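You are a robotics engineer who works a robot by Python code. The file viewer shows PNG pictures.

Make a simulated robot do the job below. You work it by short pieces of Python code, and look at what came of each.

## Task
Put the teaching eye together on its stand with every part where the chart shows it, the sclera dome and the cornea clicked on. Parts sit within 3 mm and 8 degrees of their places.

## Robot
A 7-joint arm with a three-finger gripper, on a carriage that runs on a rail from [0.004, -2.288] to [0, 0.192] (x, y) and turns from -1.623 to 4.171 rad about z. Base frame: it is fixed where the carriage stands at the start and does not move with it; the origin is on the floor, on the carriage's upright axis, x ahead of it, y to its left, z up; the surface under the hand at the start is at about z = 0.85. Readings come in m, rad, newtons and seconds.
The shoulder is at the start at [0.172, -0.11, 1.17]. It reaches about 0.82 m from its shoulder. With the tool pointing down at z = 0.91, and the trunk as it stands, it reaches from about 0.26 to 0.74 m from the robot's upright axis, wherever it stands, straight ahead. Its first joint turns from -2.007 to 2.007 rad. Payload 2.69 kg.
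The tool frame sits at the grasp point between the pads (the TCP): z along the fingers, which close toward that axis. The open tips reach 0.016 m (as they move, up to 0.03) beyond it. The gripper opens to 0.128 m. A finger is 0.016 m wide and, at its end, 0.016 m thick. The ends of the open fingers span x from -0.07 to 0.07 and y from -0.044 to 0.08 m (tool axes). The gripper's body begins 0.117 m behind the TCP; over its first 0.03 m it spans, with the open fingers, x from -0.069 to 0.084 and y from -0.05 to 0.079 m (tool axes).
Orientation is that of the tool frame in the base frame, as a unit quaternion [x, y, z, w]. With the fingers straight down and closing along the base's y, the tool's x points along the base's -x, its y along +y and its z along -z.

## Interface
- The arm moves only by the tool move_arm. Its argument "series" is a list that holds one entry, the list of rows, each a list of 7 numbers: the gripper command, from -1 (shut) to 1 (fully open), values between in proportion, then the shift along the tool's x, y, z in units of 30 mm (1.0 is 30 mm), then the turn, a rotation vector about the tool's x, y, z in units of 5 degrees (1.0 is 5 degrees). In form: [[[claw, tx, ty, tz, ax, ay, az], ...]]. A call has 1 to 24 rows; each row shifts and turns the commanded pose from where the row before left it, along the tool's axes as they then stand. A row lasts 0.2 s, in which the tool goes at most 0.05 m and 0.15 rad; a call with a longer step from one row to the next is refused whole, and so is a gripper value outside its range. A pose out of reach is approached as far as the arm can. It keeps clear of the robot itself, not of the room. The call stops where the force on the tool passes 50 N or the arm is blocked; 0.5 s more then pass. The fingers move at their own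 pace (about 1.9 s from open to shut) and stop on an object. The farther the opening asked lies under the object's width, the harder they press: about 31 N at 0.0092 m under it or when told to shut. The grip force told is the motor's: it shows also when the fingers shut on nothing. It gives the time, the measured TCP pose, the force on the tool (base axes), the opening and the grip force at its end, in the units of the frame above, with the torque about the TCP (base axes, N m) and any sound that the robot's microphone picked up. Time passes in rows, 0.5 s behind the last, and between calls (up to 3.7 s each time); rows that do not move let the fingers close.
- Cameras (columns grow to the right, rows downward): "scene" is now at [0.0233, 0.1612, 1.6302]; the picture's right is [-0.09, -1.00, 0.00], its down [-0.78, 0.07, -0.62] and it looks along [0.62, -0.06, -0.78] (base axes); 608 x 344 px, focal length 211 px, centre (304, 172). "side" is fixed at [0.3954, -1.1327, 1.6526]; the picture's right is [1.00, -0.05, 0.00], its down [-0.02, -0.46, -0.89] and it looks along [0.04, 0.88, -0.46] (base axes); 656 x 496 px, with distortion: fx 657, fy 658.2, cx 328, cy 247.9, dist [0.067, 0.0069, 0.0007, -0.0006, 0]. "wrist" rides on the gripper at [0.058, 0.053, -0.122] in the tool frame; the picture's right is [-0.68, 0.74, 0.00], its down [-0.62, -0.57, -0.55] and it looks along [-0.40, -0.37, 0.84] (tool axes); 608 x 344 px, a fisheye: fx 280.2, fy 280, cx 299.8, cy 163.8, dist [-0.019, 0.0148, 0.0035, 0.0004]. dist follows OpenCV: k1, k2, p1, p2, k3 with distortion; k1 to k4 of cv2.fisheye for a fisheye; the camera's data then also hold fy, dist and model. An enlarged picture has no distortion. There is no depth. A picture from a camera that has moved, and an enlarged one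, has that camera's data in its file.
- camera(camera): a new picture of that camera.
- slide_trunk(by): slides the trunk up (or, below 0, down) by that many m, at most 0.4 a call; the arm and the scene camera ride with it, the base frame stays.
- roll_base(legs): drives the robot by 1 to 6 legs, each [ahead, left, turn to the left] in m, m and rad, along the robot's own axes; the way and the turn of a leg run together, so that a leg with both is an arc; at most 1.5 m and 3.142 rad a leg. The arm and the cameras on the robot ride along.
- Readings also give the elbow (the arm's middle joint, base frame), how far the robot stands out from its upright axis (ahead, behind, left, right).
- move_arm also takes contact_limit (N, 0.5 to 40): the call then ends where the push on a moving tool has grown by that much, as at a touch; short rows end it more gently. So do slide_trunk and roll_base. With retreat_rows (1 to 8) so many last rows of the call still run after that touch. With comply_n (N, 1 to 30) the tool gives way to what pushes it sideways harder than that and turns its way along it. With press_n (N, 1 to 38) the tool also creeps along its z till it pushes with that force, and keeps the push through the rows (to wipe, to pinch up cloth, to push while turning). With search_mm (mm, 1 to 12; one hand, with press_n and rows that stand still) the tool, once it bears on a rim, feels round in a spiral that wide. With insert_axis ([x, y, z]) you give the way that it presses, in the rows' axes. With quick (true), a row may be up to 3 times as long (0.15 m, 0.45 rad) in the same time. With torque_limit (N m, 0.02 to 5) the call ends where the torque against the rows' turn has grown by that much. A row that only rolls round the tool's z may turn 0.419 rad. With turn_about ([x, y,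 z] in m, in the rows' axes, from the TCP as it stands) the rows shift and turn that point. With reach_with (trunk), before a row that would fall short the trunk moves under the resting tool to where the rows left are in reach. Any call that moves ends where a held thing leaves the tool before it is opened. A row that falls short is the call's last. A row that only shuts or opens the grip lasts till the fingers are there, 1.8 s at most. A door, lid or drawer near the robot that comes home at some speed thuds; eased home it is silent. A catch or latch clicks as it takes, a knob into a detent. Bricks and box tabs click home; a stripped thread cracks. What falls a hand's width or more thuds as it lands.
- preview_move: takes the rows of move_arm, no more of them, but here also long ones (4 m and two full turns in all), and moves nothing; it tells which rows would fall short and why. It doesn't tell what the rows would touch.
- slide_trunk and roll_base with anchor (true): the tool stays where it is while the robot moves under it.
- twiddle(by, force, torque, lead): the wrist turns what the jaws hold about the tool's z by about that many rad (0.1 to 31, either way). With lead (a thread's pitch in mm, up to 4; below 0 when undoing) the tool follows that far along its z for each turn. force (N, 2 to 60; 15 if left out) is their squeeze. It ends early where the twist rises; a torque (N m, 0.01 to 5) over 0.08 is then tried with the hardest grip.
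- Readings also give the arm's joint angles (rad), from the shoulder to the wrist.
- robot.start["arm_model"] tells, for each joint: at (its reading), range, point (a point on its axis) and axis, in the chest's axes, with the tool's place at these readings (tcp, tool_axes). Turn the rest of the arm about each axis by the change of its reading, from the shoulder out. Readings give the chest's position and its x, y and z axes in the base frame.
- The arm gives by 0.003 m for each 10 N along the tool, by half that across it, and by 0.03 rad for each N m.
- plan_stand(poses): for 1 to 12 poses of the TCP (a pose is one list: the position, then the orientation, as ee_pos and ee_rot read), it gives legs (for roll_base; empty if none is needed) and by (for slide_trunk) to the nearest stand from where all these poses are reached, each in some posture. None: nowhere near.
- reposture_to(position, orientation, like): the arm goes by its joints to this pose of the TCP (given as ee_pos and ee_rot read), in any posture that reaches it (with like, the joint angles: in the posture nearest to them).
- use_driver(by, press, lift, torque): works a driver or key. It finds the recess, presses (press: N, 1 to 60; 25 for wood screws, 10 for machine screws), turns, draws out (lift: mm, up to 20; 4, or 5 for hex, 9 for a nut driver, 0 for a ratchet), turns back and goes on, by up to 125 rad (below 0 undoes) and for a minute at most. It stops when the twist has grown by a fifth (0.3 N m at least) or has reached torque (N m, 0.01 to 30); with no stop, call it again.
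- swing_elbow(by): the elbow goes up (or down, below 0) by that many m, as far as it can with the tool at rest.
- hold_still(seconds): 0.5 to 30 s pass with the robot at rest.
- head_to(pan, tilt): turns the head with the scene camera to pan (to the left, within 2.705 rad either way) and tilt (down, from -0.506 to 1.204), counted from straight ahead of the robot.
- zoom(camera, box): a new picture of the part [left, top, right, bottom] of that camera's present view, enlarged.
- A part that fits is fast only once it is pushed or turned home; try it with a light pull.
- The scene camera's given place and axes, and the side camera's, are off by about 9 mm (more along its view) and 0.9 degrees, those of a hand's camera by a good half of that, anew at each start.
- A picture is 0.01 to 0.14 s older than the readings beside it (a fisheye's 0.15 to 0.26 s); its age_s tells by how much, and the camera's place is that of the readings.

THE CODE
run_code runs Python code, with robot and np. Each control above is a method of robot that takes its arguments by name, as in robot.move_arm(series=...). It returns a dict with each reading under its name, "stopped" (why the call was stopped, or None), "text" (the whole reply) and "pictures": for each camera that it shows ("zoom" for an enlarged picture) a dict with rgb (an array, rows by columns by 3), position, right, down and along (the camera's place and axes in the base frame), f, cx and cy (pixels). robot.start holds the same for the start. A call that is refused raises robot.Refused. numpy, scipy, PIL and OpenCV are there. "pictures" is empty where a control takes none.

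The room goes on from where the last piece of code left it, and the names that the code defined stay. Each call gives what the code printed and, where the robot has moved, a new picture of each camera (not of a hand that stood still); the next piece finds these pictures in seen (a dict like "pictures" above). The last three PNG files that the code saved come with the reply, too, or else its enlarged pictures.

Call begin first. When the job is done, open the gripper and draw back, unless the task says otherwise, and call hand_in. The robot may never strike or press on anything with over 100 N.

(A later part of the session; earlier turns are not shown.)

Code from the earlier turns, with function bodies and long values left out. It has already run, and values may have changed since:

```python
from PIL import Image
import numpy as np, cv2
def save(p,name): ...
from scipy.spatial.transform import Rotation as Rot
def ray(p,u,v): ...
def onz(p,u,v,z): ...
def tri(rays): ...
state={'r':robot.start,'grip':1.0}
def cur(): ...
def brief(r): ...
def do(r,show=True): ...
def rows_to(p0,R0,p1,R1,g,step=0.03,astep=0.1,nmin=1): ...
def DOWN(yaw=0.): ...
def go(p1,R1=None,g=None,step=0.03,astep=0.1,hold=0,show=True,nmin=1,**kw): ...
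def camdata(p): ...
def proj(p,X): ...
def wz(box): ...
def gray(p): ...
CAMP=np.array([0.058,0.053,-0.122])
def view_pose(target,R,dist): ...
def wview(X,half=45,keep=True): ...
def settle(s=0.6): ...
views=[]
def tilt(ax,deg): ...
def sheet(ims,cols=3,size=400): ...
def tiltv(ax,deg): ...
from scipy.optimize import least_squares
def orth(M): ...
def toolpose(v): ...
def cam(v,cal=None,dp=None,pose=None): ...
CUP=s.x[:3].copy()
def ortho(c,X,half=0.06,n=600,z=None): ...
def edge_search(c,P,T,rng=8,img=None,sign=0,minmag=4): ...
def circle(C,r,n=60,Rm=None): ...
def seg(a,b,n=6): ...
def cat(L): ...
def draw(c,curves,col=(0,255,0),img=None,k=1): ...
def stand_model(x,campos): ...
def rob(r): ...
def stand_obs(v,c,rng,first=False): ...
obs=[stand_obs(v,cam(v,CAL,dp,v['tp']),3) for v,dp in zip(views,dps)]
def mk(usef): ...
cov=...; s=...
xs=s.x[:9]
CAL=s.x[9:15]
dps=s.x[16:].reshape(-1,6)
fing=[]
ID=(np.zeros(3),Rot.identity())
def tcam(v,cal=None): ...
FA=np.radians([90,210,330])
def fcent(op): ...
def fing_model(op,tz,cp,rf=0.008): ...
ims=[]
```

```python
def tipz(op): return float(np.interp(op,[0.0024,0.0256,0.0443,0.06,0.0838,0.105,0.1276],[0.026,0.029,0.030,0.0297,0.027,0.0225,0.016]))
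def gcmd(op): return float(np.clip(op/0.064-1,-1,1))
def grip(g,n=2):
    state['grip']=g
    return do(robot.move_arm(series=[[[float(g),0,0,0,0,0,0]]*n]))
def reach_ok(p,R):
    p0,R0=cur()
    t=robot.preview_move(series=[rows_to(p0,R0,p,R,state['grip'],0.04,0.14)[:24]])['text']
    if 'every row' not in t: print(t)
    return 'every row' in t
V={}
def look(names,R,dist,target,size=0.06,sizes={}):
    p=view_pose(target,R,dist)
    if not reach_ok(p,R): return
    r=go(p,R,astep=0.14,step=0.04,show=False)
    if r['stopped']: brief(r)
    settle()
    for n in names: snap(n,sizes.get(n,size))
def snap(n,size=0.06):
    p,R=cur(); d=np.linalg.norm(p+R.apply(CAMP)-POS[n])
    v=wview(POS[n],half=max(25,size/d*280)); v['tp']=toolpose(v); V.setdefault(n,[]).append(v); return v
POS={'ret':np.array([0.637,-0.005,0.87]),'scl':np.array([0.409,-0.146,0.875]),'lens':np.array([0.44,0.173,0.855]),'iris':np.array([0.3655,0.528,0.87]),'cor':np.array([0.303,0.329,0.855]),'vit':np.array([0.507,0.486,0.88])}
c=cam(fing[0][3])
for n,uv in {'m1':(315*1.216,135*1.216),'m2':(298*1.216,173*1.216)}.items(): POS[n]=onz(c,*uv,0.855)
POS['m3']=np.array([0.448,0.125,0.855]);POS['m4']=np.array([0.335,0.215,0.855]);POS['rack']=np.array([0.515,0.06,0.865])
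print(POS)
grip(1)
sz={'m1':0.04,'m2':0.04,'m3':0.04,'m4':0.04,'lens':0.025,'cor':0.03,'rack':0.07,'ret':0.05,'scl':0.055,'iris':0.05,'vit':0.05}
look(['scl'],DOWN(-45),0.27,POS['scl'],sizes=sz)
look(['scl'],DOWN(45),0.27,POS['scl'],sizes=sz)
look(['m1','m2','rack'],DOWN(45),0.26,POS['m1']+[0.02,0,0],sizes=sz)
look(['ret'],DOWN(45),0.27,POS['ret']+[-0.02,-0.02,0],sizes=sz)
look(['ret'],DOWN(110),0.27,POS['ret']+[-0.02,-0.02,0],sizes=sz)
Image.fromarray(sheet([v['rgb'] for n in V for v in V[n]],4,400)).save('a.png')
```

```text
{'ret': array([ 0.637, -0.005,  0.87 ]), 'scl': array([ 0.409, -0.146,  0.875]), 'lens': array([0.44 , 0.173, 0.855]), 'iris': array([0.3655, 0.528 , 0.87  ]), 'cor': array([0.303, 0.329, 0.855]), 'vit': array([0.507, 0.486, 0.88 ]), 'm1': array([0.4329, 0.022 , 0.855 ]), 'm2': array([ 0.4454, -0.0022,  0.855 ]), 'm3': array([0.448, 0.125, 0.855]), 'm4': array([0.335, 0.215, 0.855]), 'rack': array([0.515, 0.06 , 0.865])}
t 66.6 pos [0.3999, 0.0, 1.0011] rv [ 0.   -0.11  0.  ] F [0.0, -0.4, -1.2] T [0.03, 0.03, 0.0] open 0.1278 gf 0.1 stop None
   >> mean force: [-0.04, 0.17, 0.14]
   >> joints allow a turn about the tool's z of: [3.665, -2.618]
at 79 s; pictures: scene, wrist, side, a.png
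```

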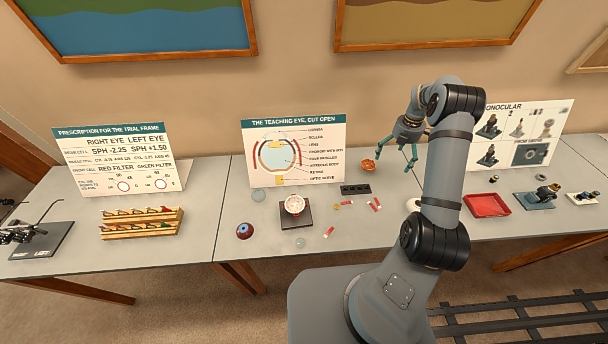

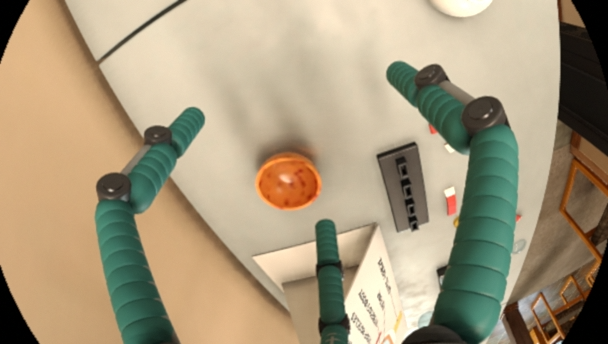

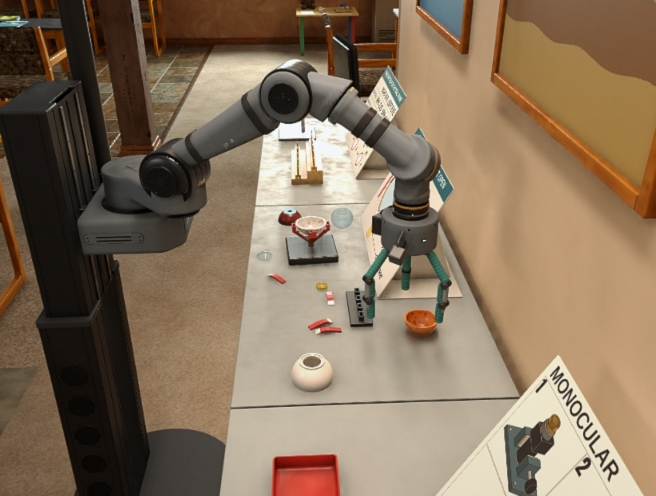

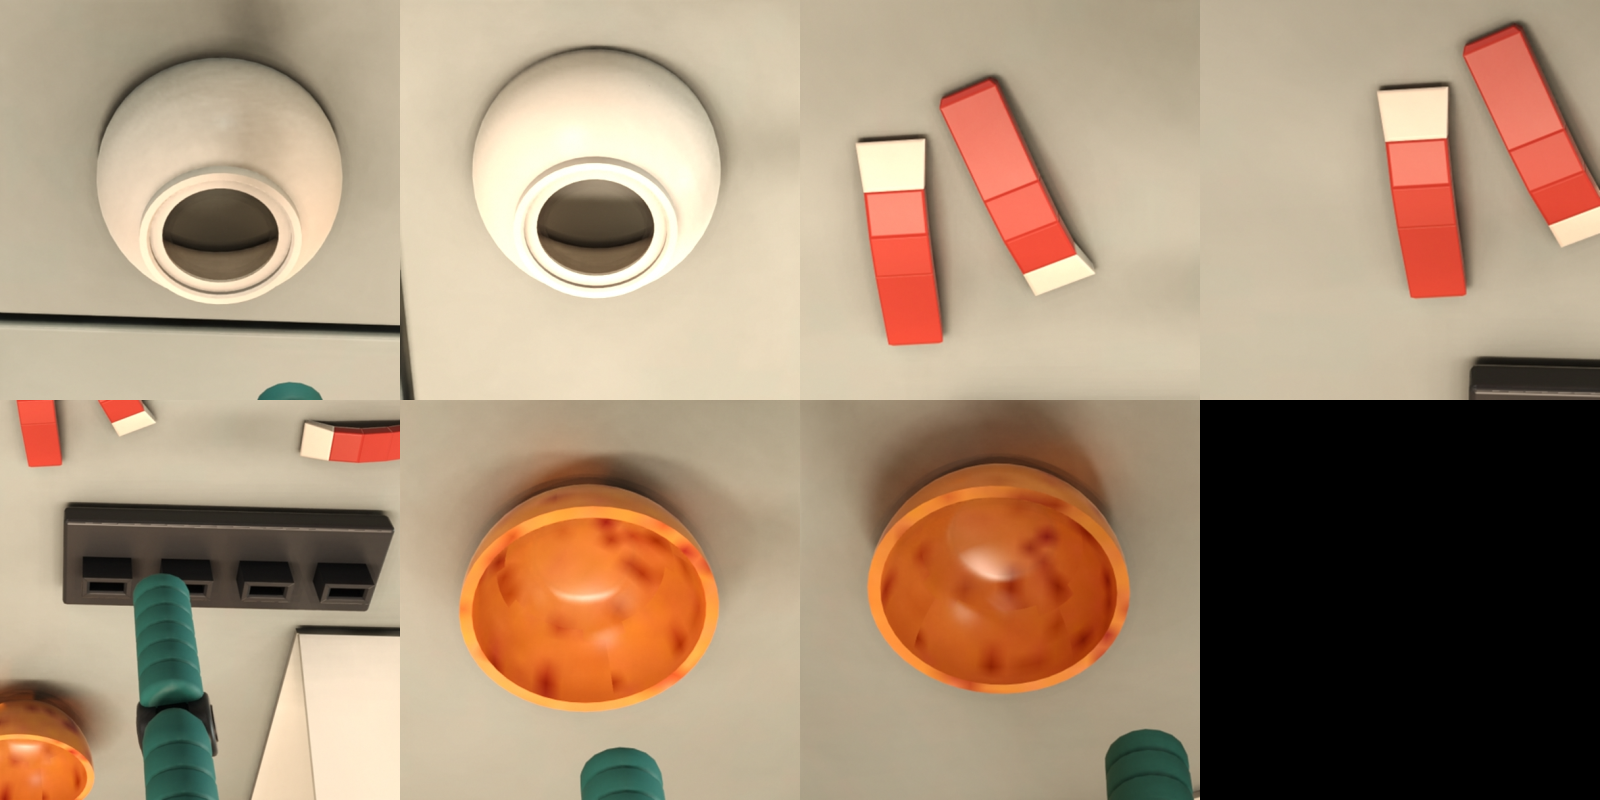

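```python
look(['ret'],DOWN(0),0.27,POS['ret']+[-0.03,-0.04,0],sizes=sz)
look(['m1','m2','rack','m3'],DOWN(-45),0.26,np.array([0.45,0.04,0.855]),sizes=sz)
look(['m3','lens','rack'],DOWN(20),0.25,np.array([0.45,0.13,0.855]),sizes=sz)
look(['m3','lens','rack','m1'],DOWN(125),0.25,np.array([0.45,0.10,0.855]),sizes=sz)
look(['m4','lens'],DOWN(110),0.27,np.array([0.36,0.19,0.855]),sizes=sz)
look(['m4','cor'],DOWN(45),0.28,np.array([0.36,0.26,0.855]),sizes=sz)
Image.fromarray(sheet([v['rgb'] for n in ['m1','m2','m3','m4','lens','rack','cor'] for v in V[n]],5,320)).save('a.png')
print({n:len(V[n]) for n in V})
```

```text
{'scl': 2, 'm1': 3, 'm2': 2, 'rack': 4, 'ret': 3, 'm3': 3, 'lens': 3, 'm4': 2, 'cor': 1}
at 97 s; pictures: scene, wrist, side, a.png
```

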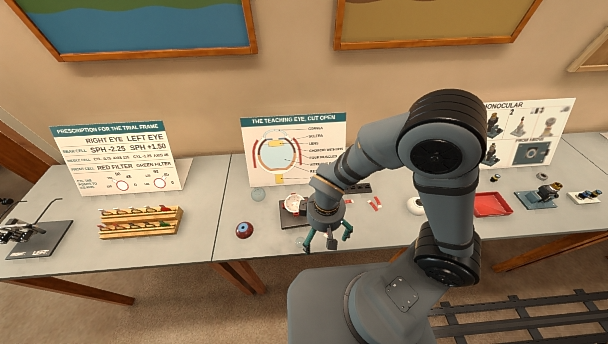

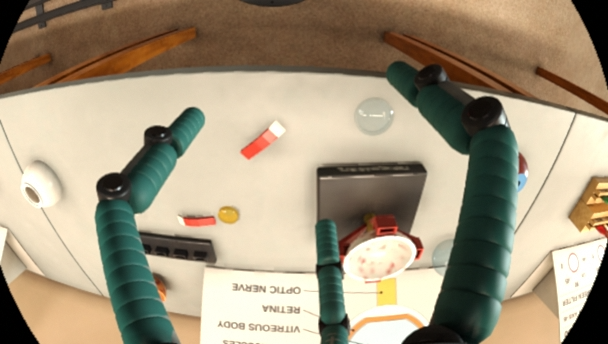

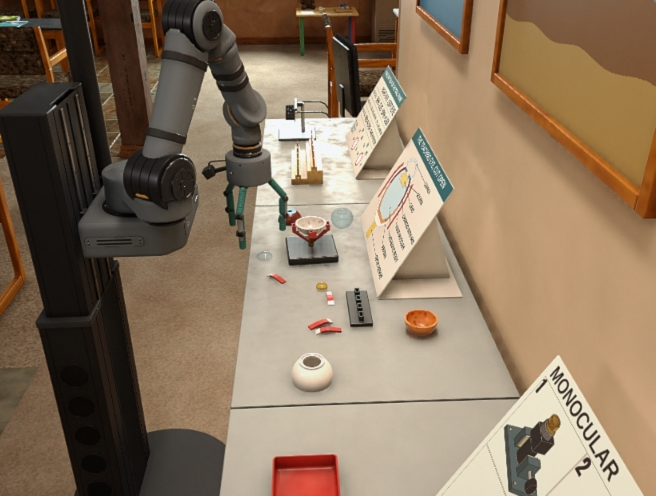

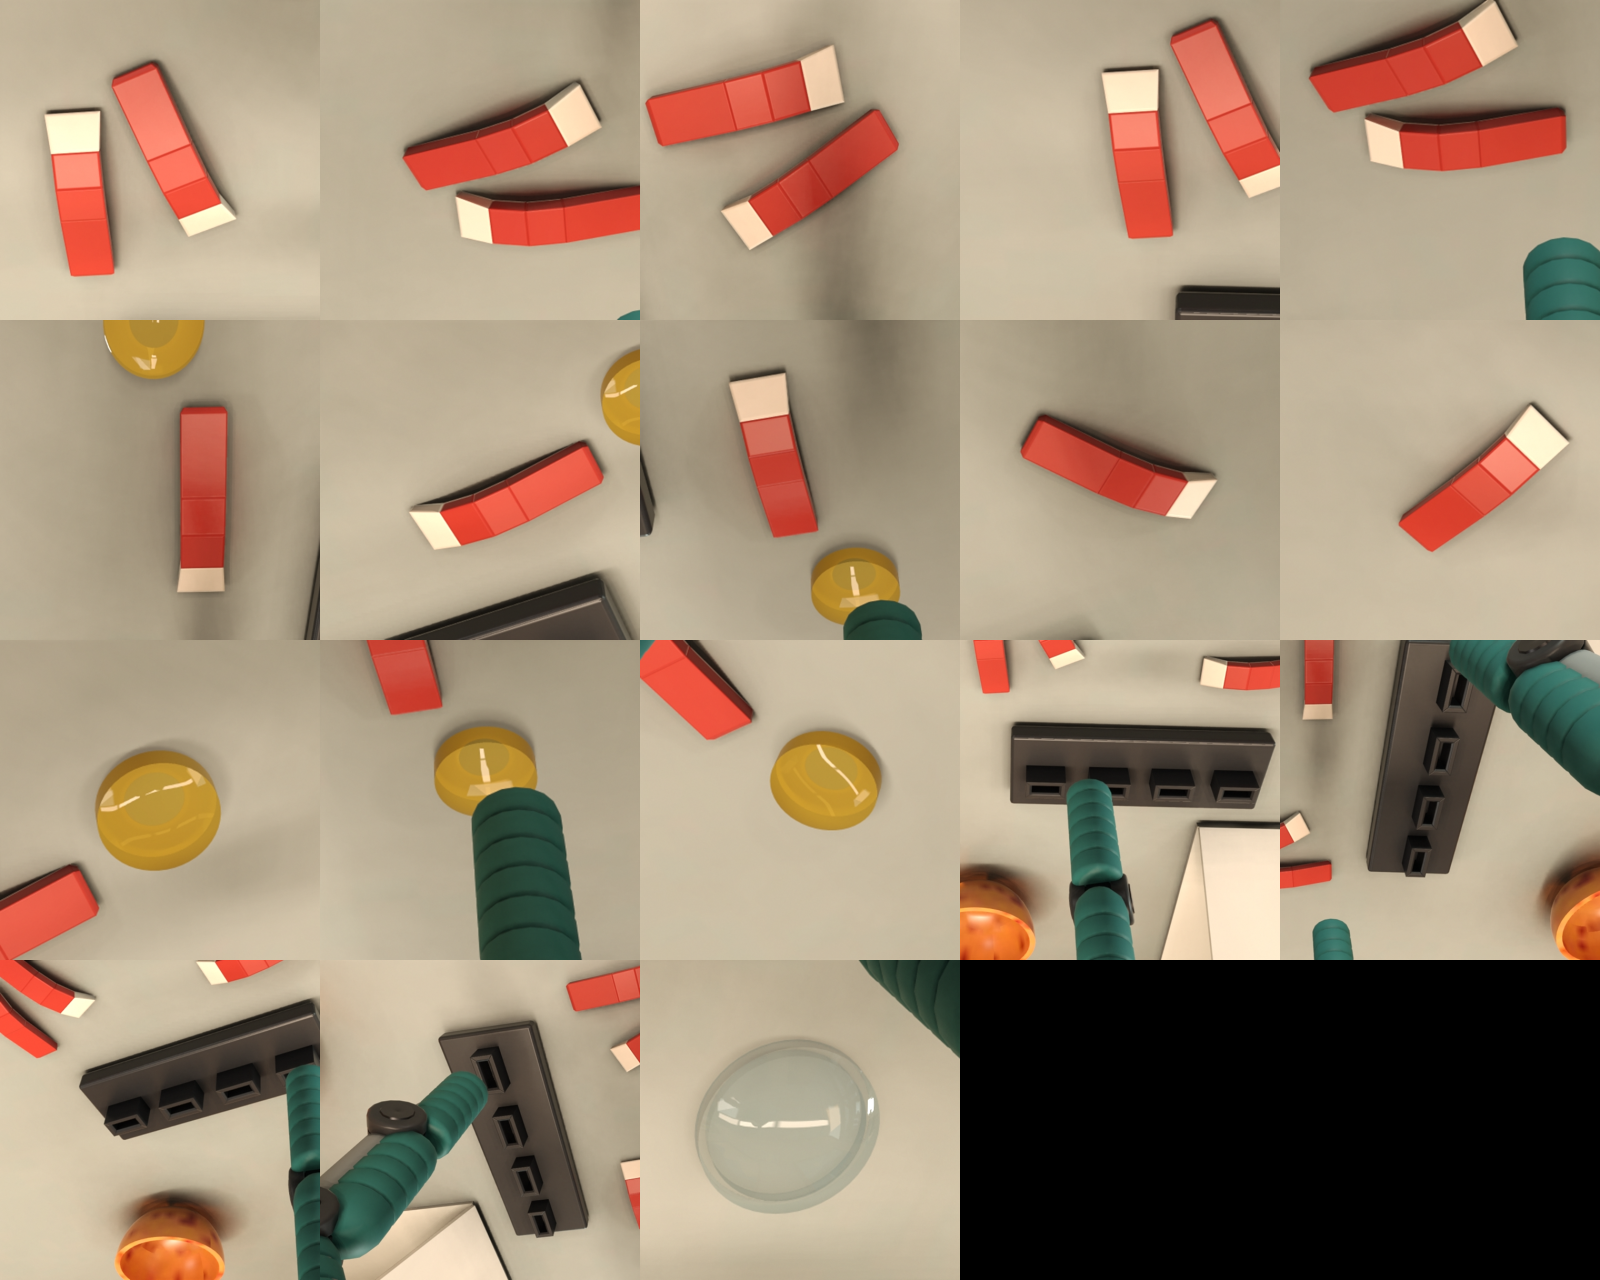

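```python
go([0.34,0.28,1.02],DOWN(45),show=False)
look(['cor'],DOWN(150),0.30,POS['cor']+[0,0.01,0],sizes=sz)
go([0.37,0.33,1.03],DOWN(90),show=False,astep=0.14)
look(['iris','vit'],DOWN(90),0.29,np.array([0.42,0.51,0.87]),sizes=sz)
look(['iris'],DOWN(135),0.27,POS['iris'],sizes=sz)
look(['vit'],DOWN(45),0.28,POS['vit'],sizes=sz)
look(['vit','iris'],DOWN(-20),0.28,np.array([0.45,0.50,0.87]),sizes=sz)
look(['iris'],DOWN(-70),0.27,POS['iris'],sizes=sz)
look(['cor'],DOWN(-70),0.30,POS['cor']+[0,0.01,0],sizes=sz)
go([0.45,0.37,1.06],DOWN(45),astep=0.14); settle()
POS['chart']=np.array([0.63,0.39,0.985]); snap('chart',0.16)
Image.fromarray(sheet([v['rgb'] for n in ['iris','vit','cor'] for v in V[n]],4,400)).save('a.png')
save(V['chart'][-1],'b.png')
print({n:len(V[n]) for n in V})
```

```text
t 123.3 pos [0.4525, 0.3692, 1.0615] rv [ 0.47  0.24 44.67] F [-0.9, -0.1, 0.6] T [-0.03, 0.02, 0.02] open 0.1278 gf 0.0 stop None
   >> joints allow a turn about the tool's z of: [3.316, -2.618]
   err mm [ 2.5 -0.8  1.5] deg [ 0.34  0.39 -0.33] q [0.436, -1.241, 0.412, 1.721, -0.314, 1.18, -0.3]
{'scl': 2, 'm1': 3, 'm2': 2, 'rack': 4, 'ret': 3, 'm3': 3, 'lens': 3, 'm4': 2, 'cor': 3, 'iris': 4, 'vit': 3, 'chart': 1}
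at 124 s; pictures: scene, wrist, side, a.png, b.png
```

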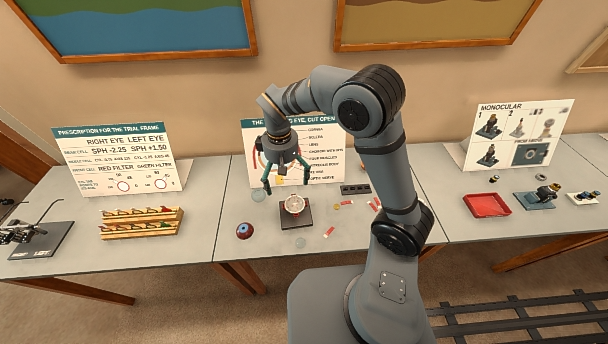

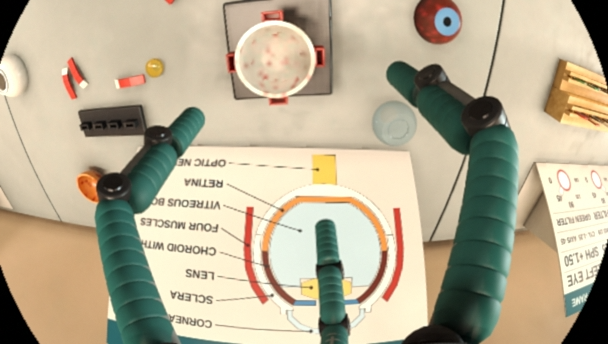

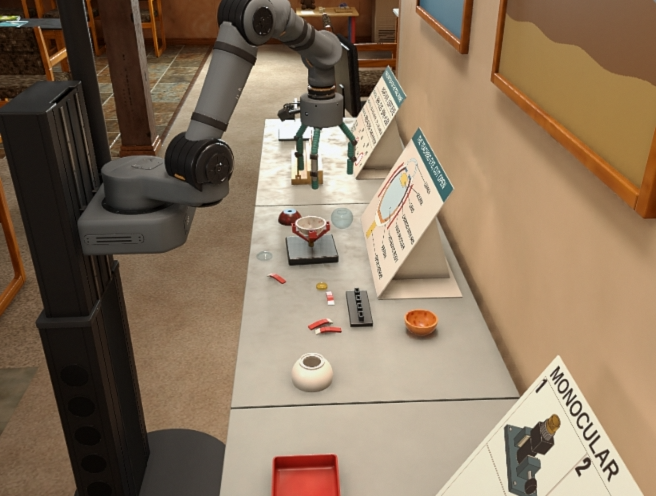

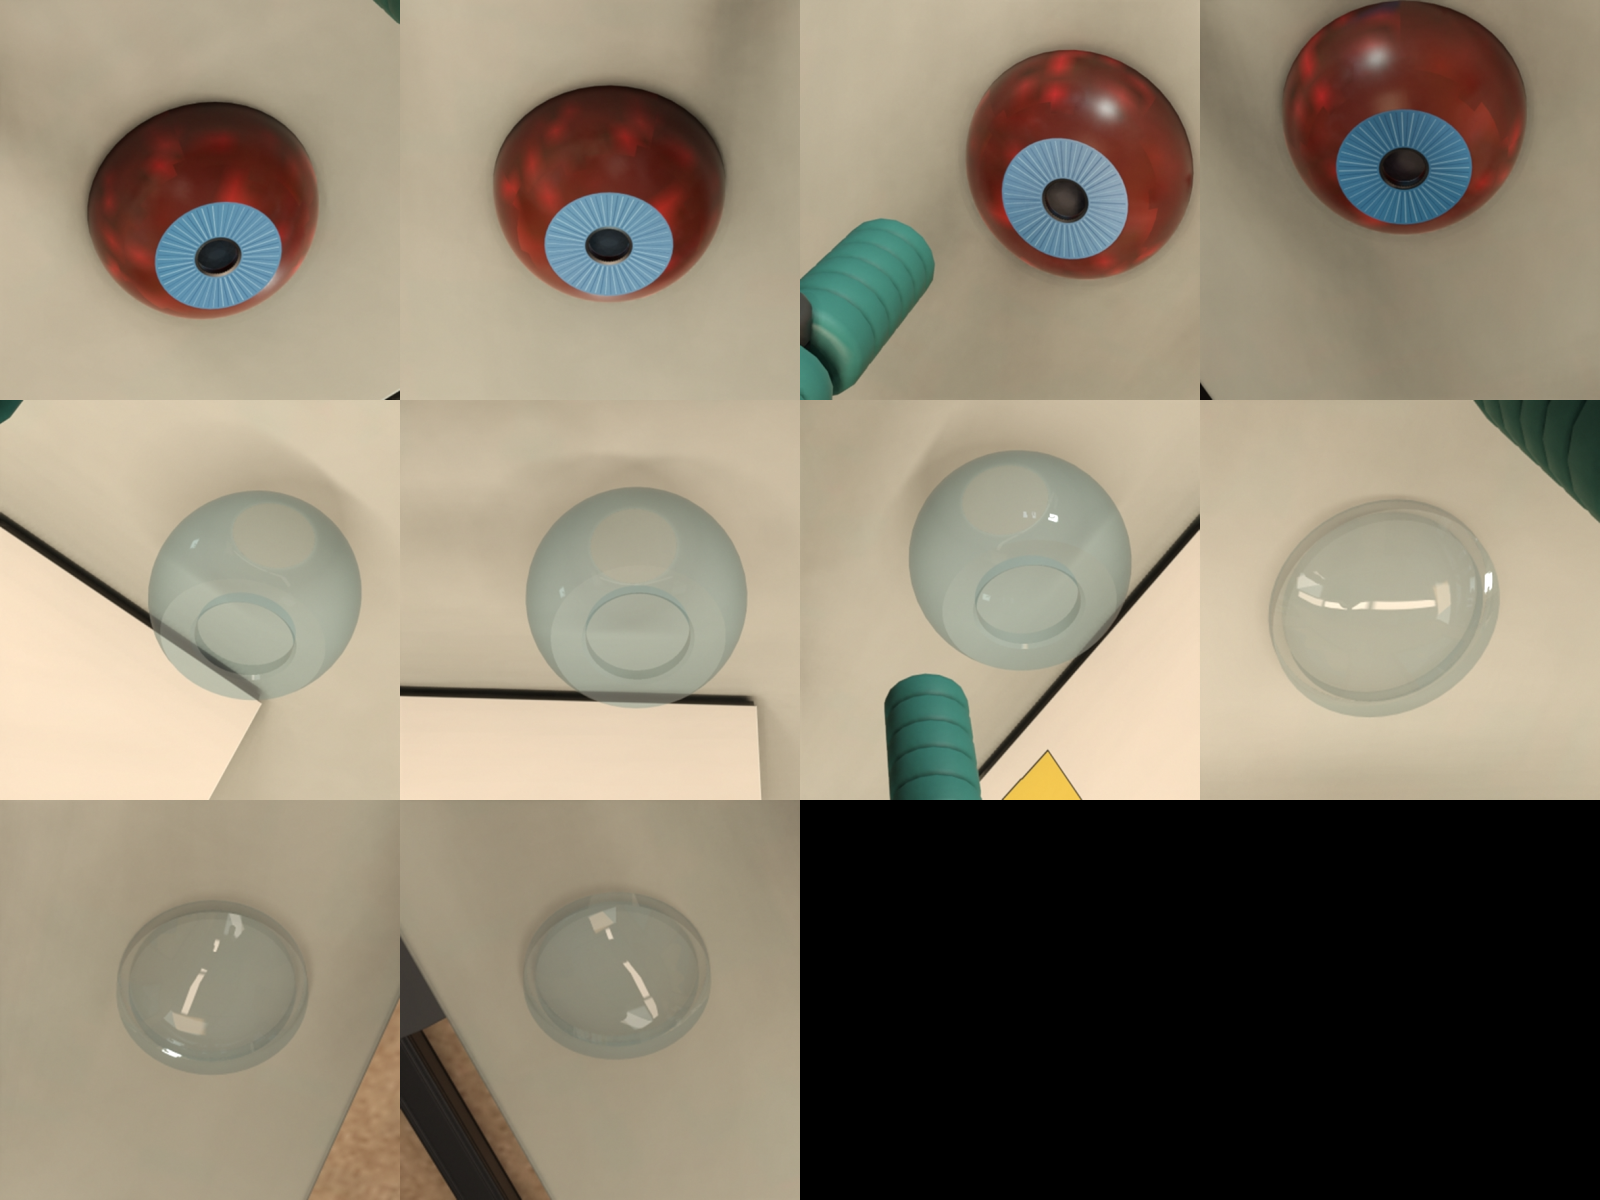

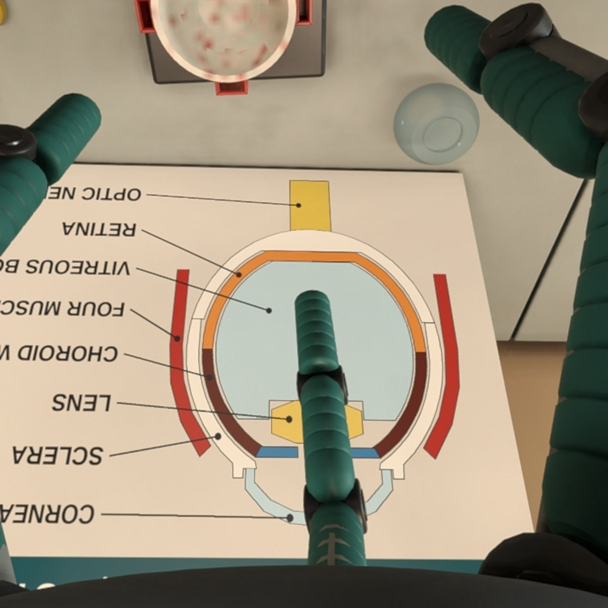

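```python
go([0.42,0.05,1.06],DOWN(45),show=False); settle()
zc=robot.zoom(camera='scene',box=[232,108,356,196])['pictures']['zoom']
zd=robot.zoom(camera='scene',box=[228,128,328,186])['pictures']['zoom']
Image.fromarray(cv2.resize(zc['rgb'],None,fx=2,fy=2,interpolation=cv2.INTER_CUBIC)).save('a.png')
```

```text
at 127 s; pictures: scene, wrist, side, a.png
```

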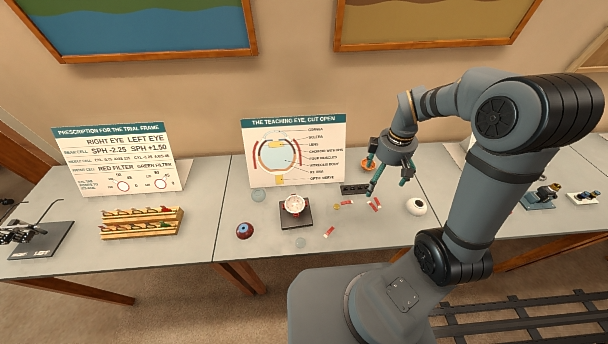

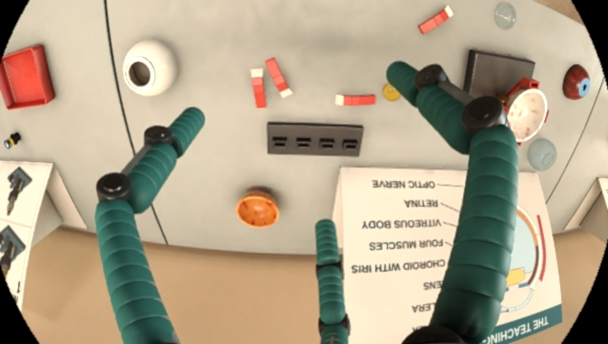

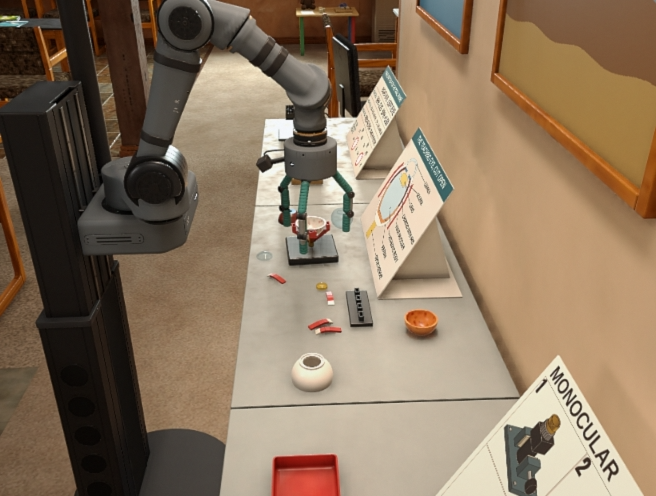

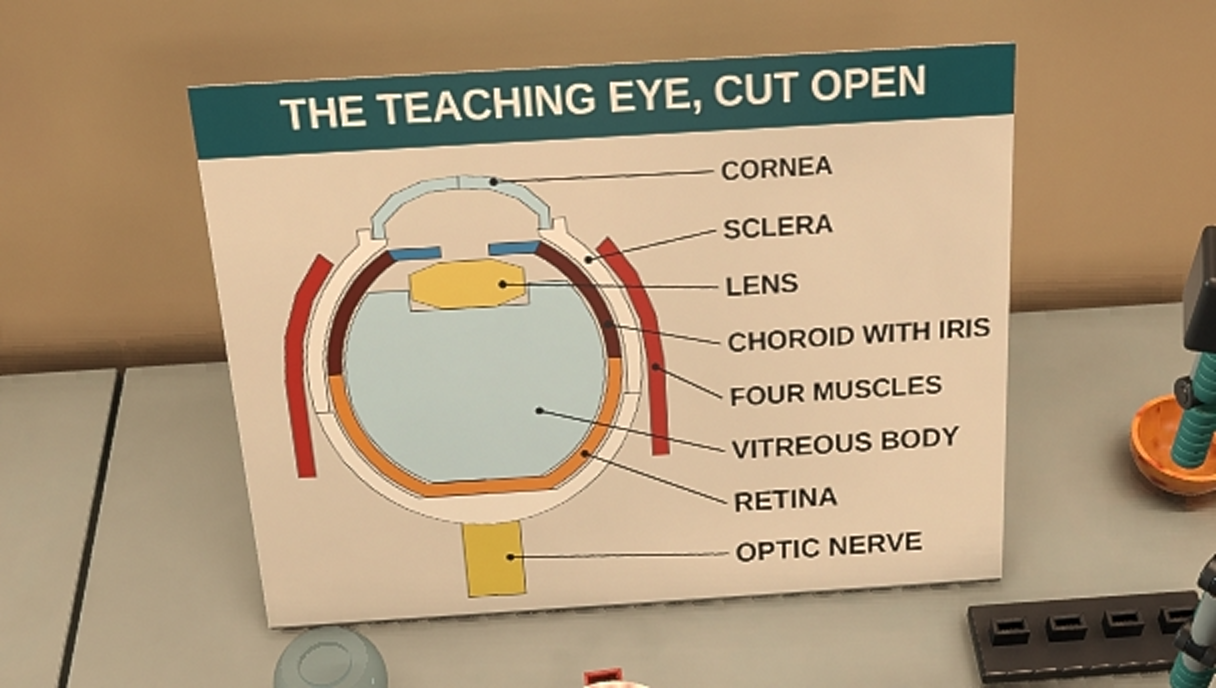

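```python
cor=np.array([[188,87],[1015,43],[1001,578],[269,627]])/2-0.25
def f(x):
    R=Rot.from_rotvec(x[3:6]); W=0.4;H=x[6]
    P=x[:3]+R.apply([[0,0,H],[0,-W,H],[0,-W,0],[0,0,0]])
    return (proj(zc,P)-cor).ravel()
s=least_squares(f,[0.565,0.52,0.86,0,0.5,0,0.3]);print(s.x,s.fun);xc=s.x
def chart_img(c,u0,v0,u1,v1,k):
    uu,vv=np.meshgrid(np.arange(u0,u1,k),np.arange(v1,v0,-k))
    P=xc[:3]+Rot.from_rotvec(xc[3:6]).apply(np.stack([0*uu.ravel(),-uu.ravel(),vv.ravel()],1))
    uv=proj(c,P).astype(np.float32)
    return cv2.remap(c['rgb'],uv[:,0].reshape(uu.shape),uv[:,1].reshape(uu.shape),cv2.INTER_CUBIC)
im=chart_img(zd,0.01,0.0,0.25,0.25,0.0002);Image.fromarray(im).save('a.png');print(im.shape)
```

```text
[ 0.5428  0.5132  0.888  -0.0042  0.5305 -0.0112  0.2855] [-0.0137 -0.0203 -0.0109  0.0223  0.0132 -0.0065  0.0146  0.0046]
(1250, 1200, 3)
at 127 s; pictures: a.png
```

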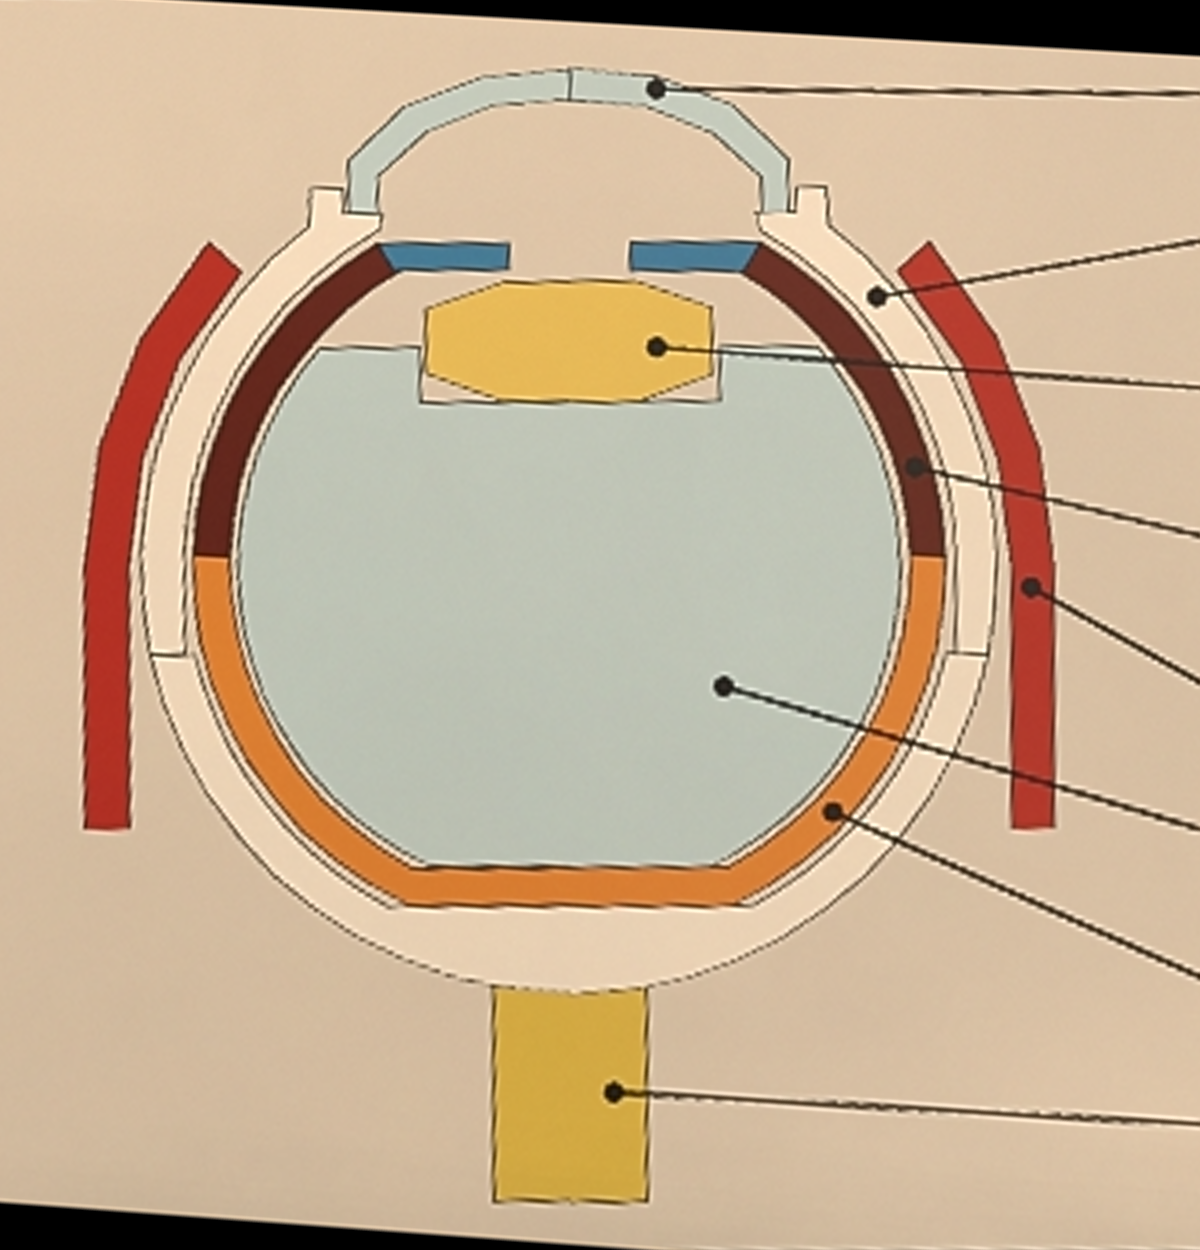

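```python
def sph_sil(C,r,cp,n=60):
    d=cp-C;D=np.linalg.norm(d);d/=D
    Rm=Rot.align_vectors([d],[[0,0,1]])[0]
    return circle(C+d*r*r/D,r*np.sqrt(1-r*r/D/D),n,Rm)
def fit_model(vs,model,x0,prior,rngs=(20,10,5,3),posefree=True,out=None,sig=1.0):
    x=np.array(x0,float);x0=x.copy();n=len(x);dp=np.zeros((len(vs),6));prior=np.array(prior,float)
    for it,rng in enumerate(rngs):
        obs=[]
        for v,d in zip(vs,dp):
            c=cam(v,None,d,v['tp']);P,T,vis=model(x,c['position']);uv,nn,ok=edge_search(c,P,T,rng,minmag=1.5);obs.append((uv,nn,ok&vis))
        def f(y):
            res=[(y[:n]-x0)/prior]
            for i,v in enumerate(vs):
                d=y[n+6*i:n+6*i+6];c=cam(v,None,d,v['tp']);P=model(y[:n],c['position'])[0];uv,nn,ok=obs[i]
                res+=[rob(((proj(c,P)-uv)*nn).sum(1)[ok]/max(sig,rng/4)),d[:3]/(0.0005 if posefree else 1e-6),d[3:]/(0.001 if posefree else 1e-6)]
            return np.concatenate(res)
        s=least_squares(f,np.r_[x,dp.ravel()],x_scale=0.001,max_nfev=30);x=s.x[:n];dp=s.x[n:].reshape(-1,6)
    if out is not None:
        for v,d in zip(vs,dp):
            c=cam(v,None,d,v['tp']);P,T,vis=model(x,c['position']);out.append(draw(c,P[vis]))
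    print(np.round(x*1000,2),'cost',round(s.cost,1),'n',sum(o[2].sum() for o in obs),'dp',np.round(np.abs(dp[:,:3]).max()*1000,2))
    return x
def tri_px(vs,uvs,k=608/400): 
    X,e=tri([ray(cam(v,pose=v['tp']),(u+.5)*k-.5,(w+.5)*k-.5) for v,(u,w) in zip(vs,uvs)]);return X,np.round(np.array(e)*1000,2)
def allv(L): P,T=cat(L);return P,T,np.ones(len(P),bool)
ims=[]
X,e=tri_px(V['iris'],[(218,255),(209,244),(265,199),(204,167)]);print(X,e)
xi=fit_model(V['iris'],lambda x,cp:allv([circle(x[:3],x[3])]),[*X,0.0172],[.01,.01,.01,.002],out=ims)
X,e=tri_px(V['scl'],[(220,235),(196,226)]);print(X,e)
xd=fit_model(V['scl'],lambda x,cp:allv([circle(x[:3],x[3])]),[*X,0.017],[.01,.01,.01,.002],out=ims)
X,e=tri_px(V['ret'][:2],[(189,210),(199,190)]);print(X,e)
xr=fit_model(V['ret'],lambda x,cp:allv([circle(x[:3],x[3]),circle(x[:3],x[4])]),[*X,0.0339,0.0309],[.01,.01,.01,.001,.001],rngs=(8,5,3),out=ims)
X,e=tri_px(V['vit'],[(255,194),(236,197),(220,160)]);print(X,e)
xv=fit_model(V['vit'],lambda x,cp:allv([sph_sil(x[:3],x[3],cp)]),[*X,0.030],[.01,.01,.01,.002],rngs=(10,5,3),out=ims)
Image.fromarray(sheet(ims,4,400)).save('a.png')
```

```text
[0.3675 0.5411 0.8772] [0.79 0.86 0.32 0.82]
[367.59 541.07 877.97  17.38] cost 3.8 n 240 dp 0.56
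[ 0.4111 -0.1514  0.8887] [0.44 0.44]
[ 411.25 -151.49  889.51   16.76] cost 1.0 n 120 dp 0.27
[ 0.64   -0.0093  0.8764] [0.03 0.03]
[639.67  -9.16 878.24  34.43  31.06] cost 37.9 n 304 dp 0.74
[0.5097 0.4929 0.8772] [0.56 0.76 0.34]
[509.15 492.87 877.49  29.89] cost 6.5 n 174 dp 0.8
at 127 s; pictures: a.png
```

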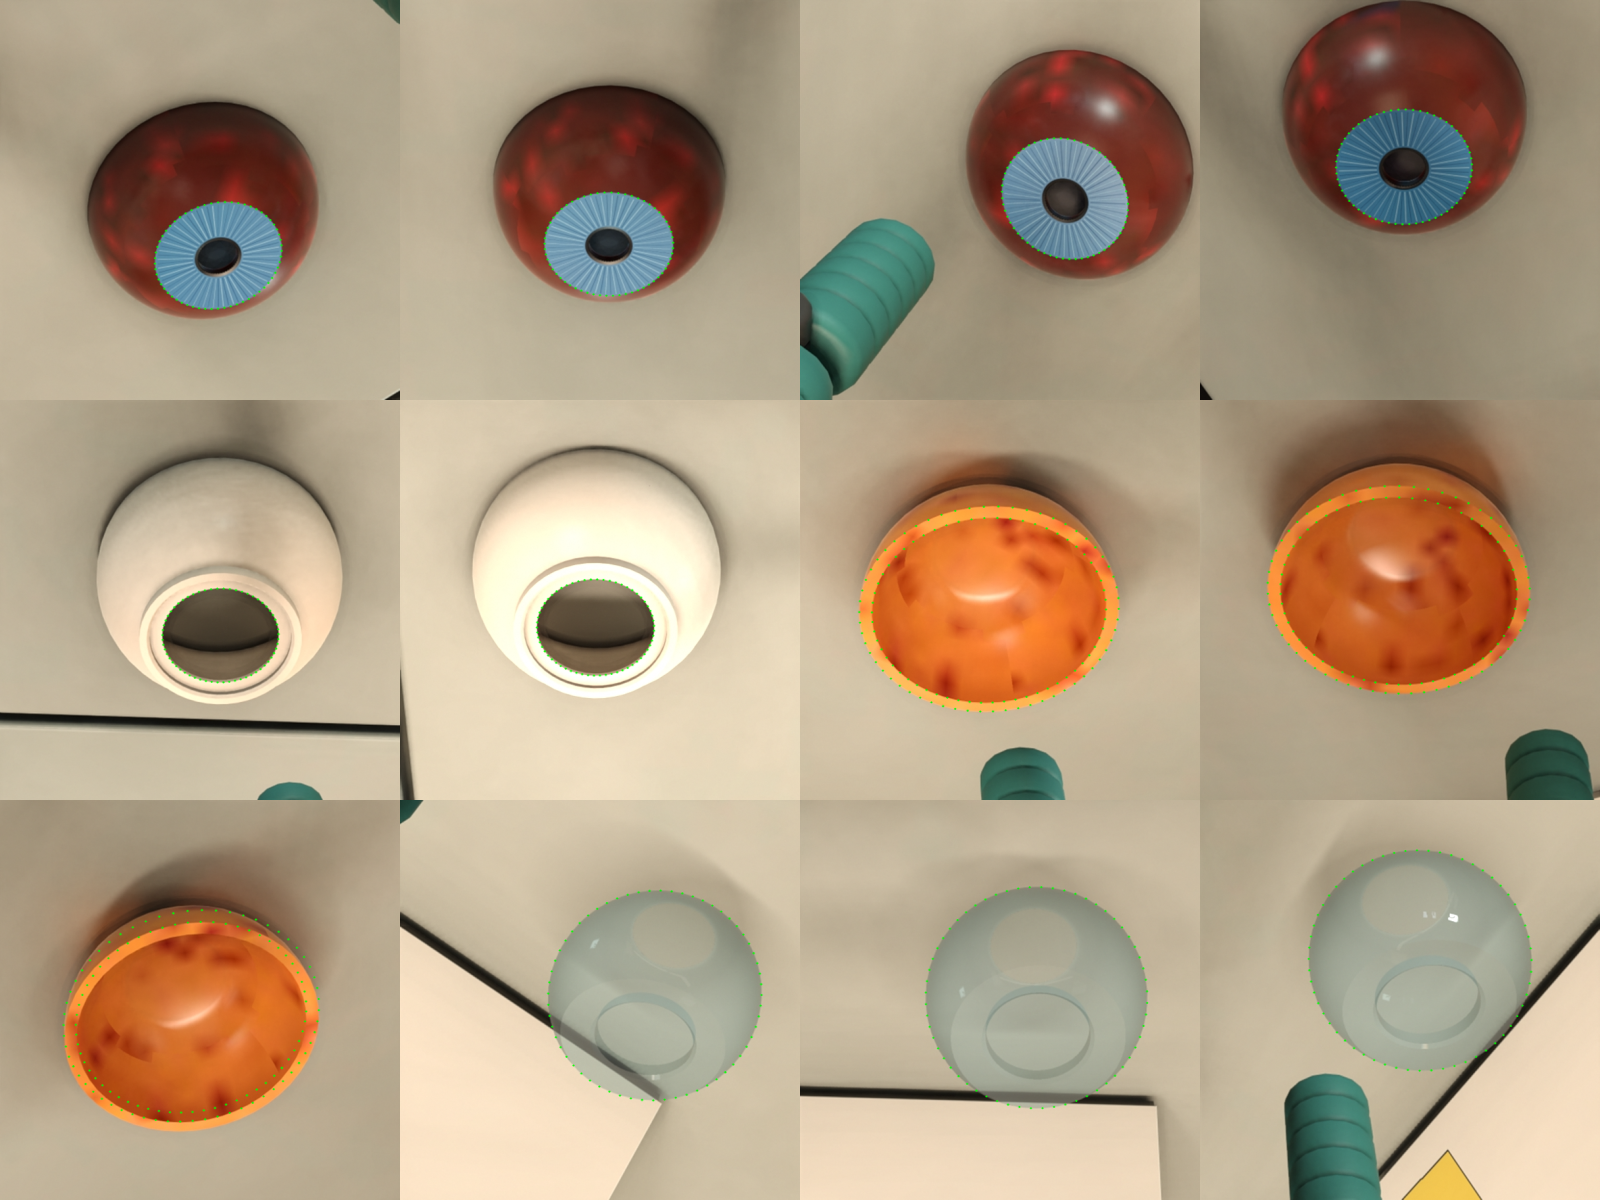

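```python
ims=[]
X,e=tri_px(V['ret'],[(189,209),(199,189),(192,227)]);print(X,e)
xr=fit_model(V['ret'],lambda x,cp:allv([circle(x[:3],x[3]),circle(x[:3],x[4])]),[*X,0.0339,0.0309],[.01,.01,.01,.001,.001],rngs=(6,4,3),out=ims)
Image.fromarray(sheet(ims,3,400)).save('a.png')
go([0.36,0.08,0.93],DOWN(0),g=gcmd(0.044),hold=4)
go([0.36,0.08,0.888],DOWN(0))
r=go([0.36,0.08,0.876],DOWN(0),step=0.001,contact_limit=2.5)
for i in range(3): 
    r=do(robot.hold_still(seconds=0.5))
```

```text
[ 0.6402 -0.0095  0.8766] [0.48 0.35 0.78]
[639.67  -9.2  878.23  34.42  31.05] cost 39.0 n 306 dp 0.8
t 130.0 pos [0.3622, 0.0786, 0.9275] rv [-0.23  0.   -0.11] F [0.5, 0.0, 0.7] T [0.0, 0.02, 0.02] open 0.0443 gf 0.1 stop None
   >> mean force: [-0.02, 0.17, -0.52]
   >> joints allow a turn about the tool's z of: [2.967, -3.142]
   err mm [ 2.2 -1.4 -2.5] deg [-0.23  0.   -0.11] q [1.222, -1.442, 0.454, 2.414, -0.094, 0.319, 0.155]
t 130.8 pos [0.3591, 0.0785, 0.8887] rv [-0.23  0.   -0.11] F [-0.3, 0.1, 1.3] T [-0.01, 0.02, 0.04] open 0.0443 gf 0.0 stop None
   >> joints allow a turn about the tool's z of: [2.793, -5.934]
   err mm [-0.9 -1.5  0.7] deg [-0.23  0.   -0.11] q [1.244, -1.471, 0.602, 2.417, -0.066, 0.145, 0.223]
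t 133.4 pos [0.359, 0.0789, 0.8812] rv [0.23 0.   0.  ] F [0.4, -0.1, 0.4] T [-0.02, -0.01, -0.04] open 0.0443 gf 0.0 stop stopped in row 11: the force on the tool changed by as much as was asked; the commanded pose now lies on the row's line, as far along as the tool got
   >> joints allow a turn about the tool's z of: [5.585, -5.934]
   >> stopped in row 11: the force on the tool changed by as much as was asked; the commanded pose now lies on the row's line, as far along as the tool got
   err mm [-1.  -1.1  5.2] deg [0.23 0.   0.  ] q [1.286, -1.504, 0.641, 2.382, 0.005, 0.136, 0.15]
t 133.9 pos [0.3591, 0.079, 0.8812] rv [0.23 0.   0.  ] F [0.2, -0.7, 0.5] T [0.02, 0.0, 0.0] open 0.0443 gf 0.0 stop None
   >> mean force: [-0.07, 0.15, 0.07]
t 134.4 pos [0.3591, 0.079, 0.8812] rv [0.23 0.   0.  ] F [-0.9, 0.0, 0.9] T [-0.02, -0.02, -0.01] open 0.0443 gf 0.0 stop None
   >> mean force: [-0.01, 0.02, 0.34]
t 134.9 pos [0.3591, 0.079, 0.8812] rv [0.23 0.   0.  ] F [0.1, 0.5, 0.6] T [-0.01, 0.03, -0.01] open 0.0443 gf 0.1 stop None
   >> mean force: [0.22, -0.02, 0.08]
at 135 s; pictures: scene, wrist, side, a.png
```

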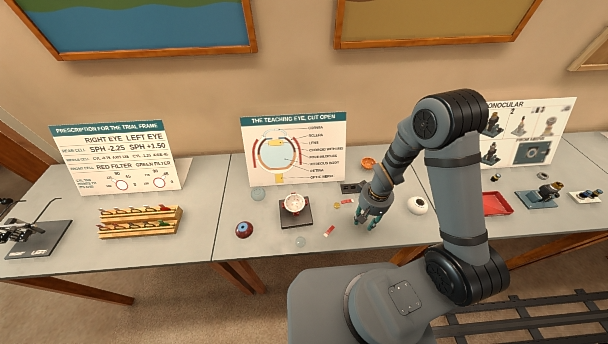

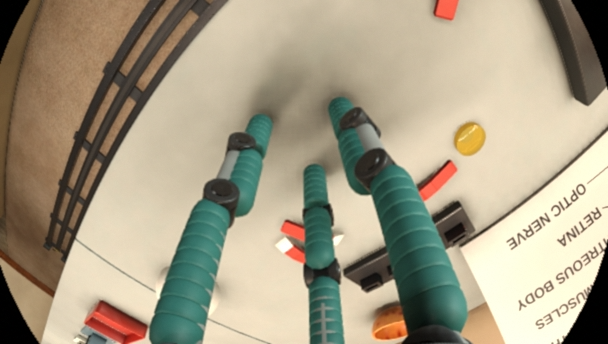

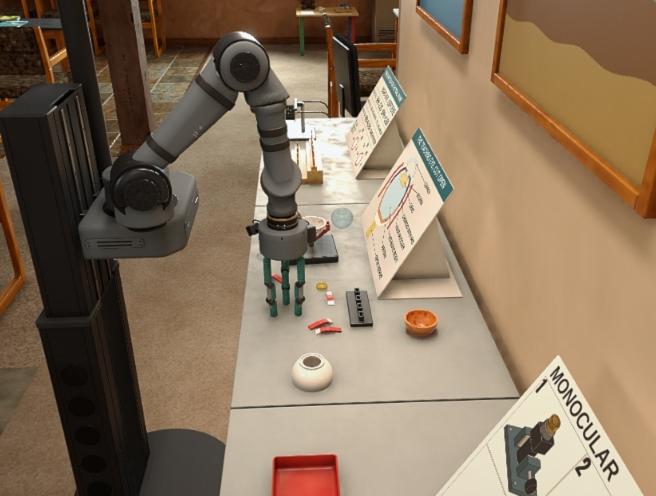

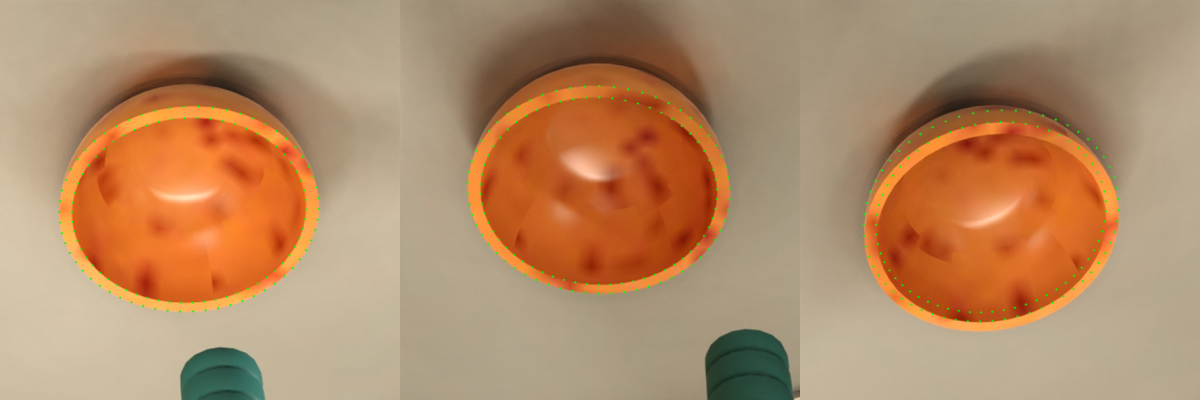

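```python
def rel(d,g=None,hold=3,show=False,rv=(0,0,0),**kw):
    """one small step d (base axes) from the commanded pose"""
    p,R=cur(); g=state['grip'] if g is None else g; state['grip']=g
    row=[float(g),*map(float,R.inv().apply(d)/0.03),*map(float,R.inv().apply(rv)/5)]
    return do(robot.move_arm(series=[[row]+[[float(g),0,0,0,0,0,0]]*hold],**kw),show)
def line(r): print(r['ee_pos'],'F',r.get('mean force',r['ft_force']),'T',r['wrist_torque'],'op',r['opening'],'gf',r['gripper_force'],r['stopped'] or '', r.get('sound',''))
for i in range(6):
    r=rel([0,0,-0.0005]); line(r)
    if r['mean force'][2]>6: break
for i in range(3):
    r=rel([0,0,0.0005]); line(r)
go([0.38,0.06,0.97],DOWN(0))
ims=[]
xr=fit_model(V['ret'],lambda x,cp:allv([circle(x[:3],x[3]),circle(x[:3],x[4])]),[0.6385,-0.011,0.881,0.0339,0.0309],[.01,.01,.01,.0003,.0003],rngs=(8,5,3),out=ims)
Image.fromarray(sheet(ims,3,400)).save('a.png')
```

```text
[0.359, 0.0787, 0.8812] F [-0.22, 2.11, 2.93] T [0.02, 0.0, -0.01] op 0.0439 gf 0.0  
[0.3587, 0.0787, 0.8811] F [1.1, -1.01, 6.67] T [-0.14, 0.02, 0.01] op 0.0445 gf 0.1  
[0.3589, 0.0787, 0.8811] F [0.19, 0.03, 6.75] T [-0.15, 0.01, 0.01] op 0.0441 gf 0.0  
[0.3589, 0.0786, 0.8812] F [0.18, -0.07, 2.81] T [-0.08, -0.02, 0.03] op 0.0441 gf 0.1  
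[0.3589, 0.0786, 0.8812] F [0.1, 0.26, 2.99] T [-0.08, 0.04, 0.02] op 0.0441 gf 0.0  
t 141.2 pos [0.38, 0.0607, 0.9676] rv [-0.11 -0.11  0.  ] F [-0.2, 0.3, -0.2] T [0.03, 0.02, 0.0] open 0.0446 gf 0.2 stop None
   >> joints allow a turn about the tool's z of: [2.967, -2.967]
   err mm [ 0.   0.7 -2.4] deg [-0.11 -0.11  0.  ] q [1.21, -1.346, 0.332, 2.327, -0.147, 0.557, 0.002]
[639.45 -10.13 880.25  34.15  30.81] cost 13.4 n 358 dp 1.08
at 141 s; pictures: scene, wrist, side, a.png
```

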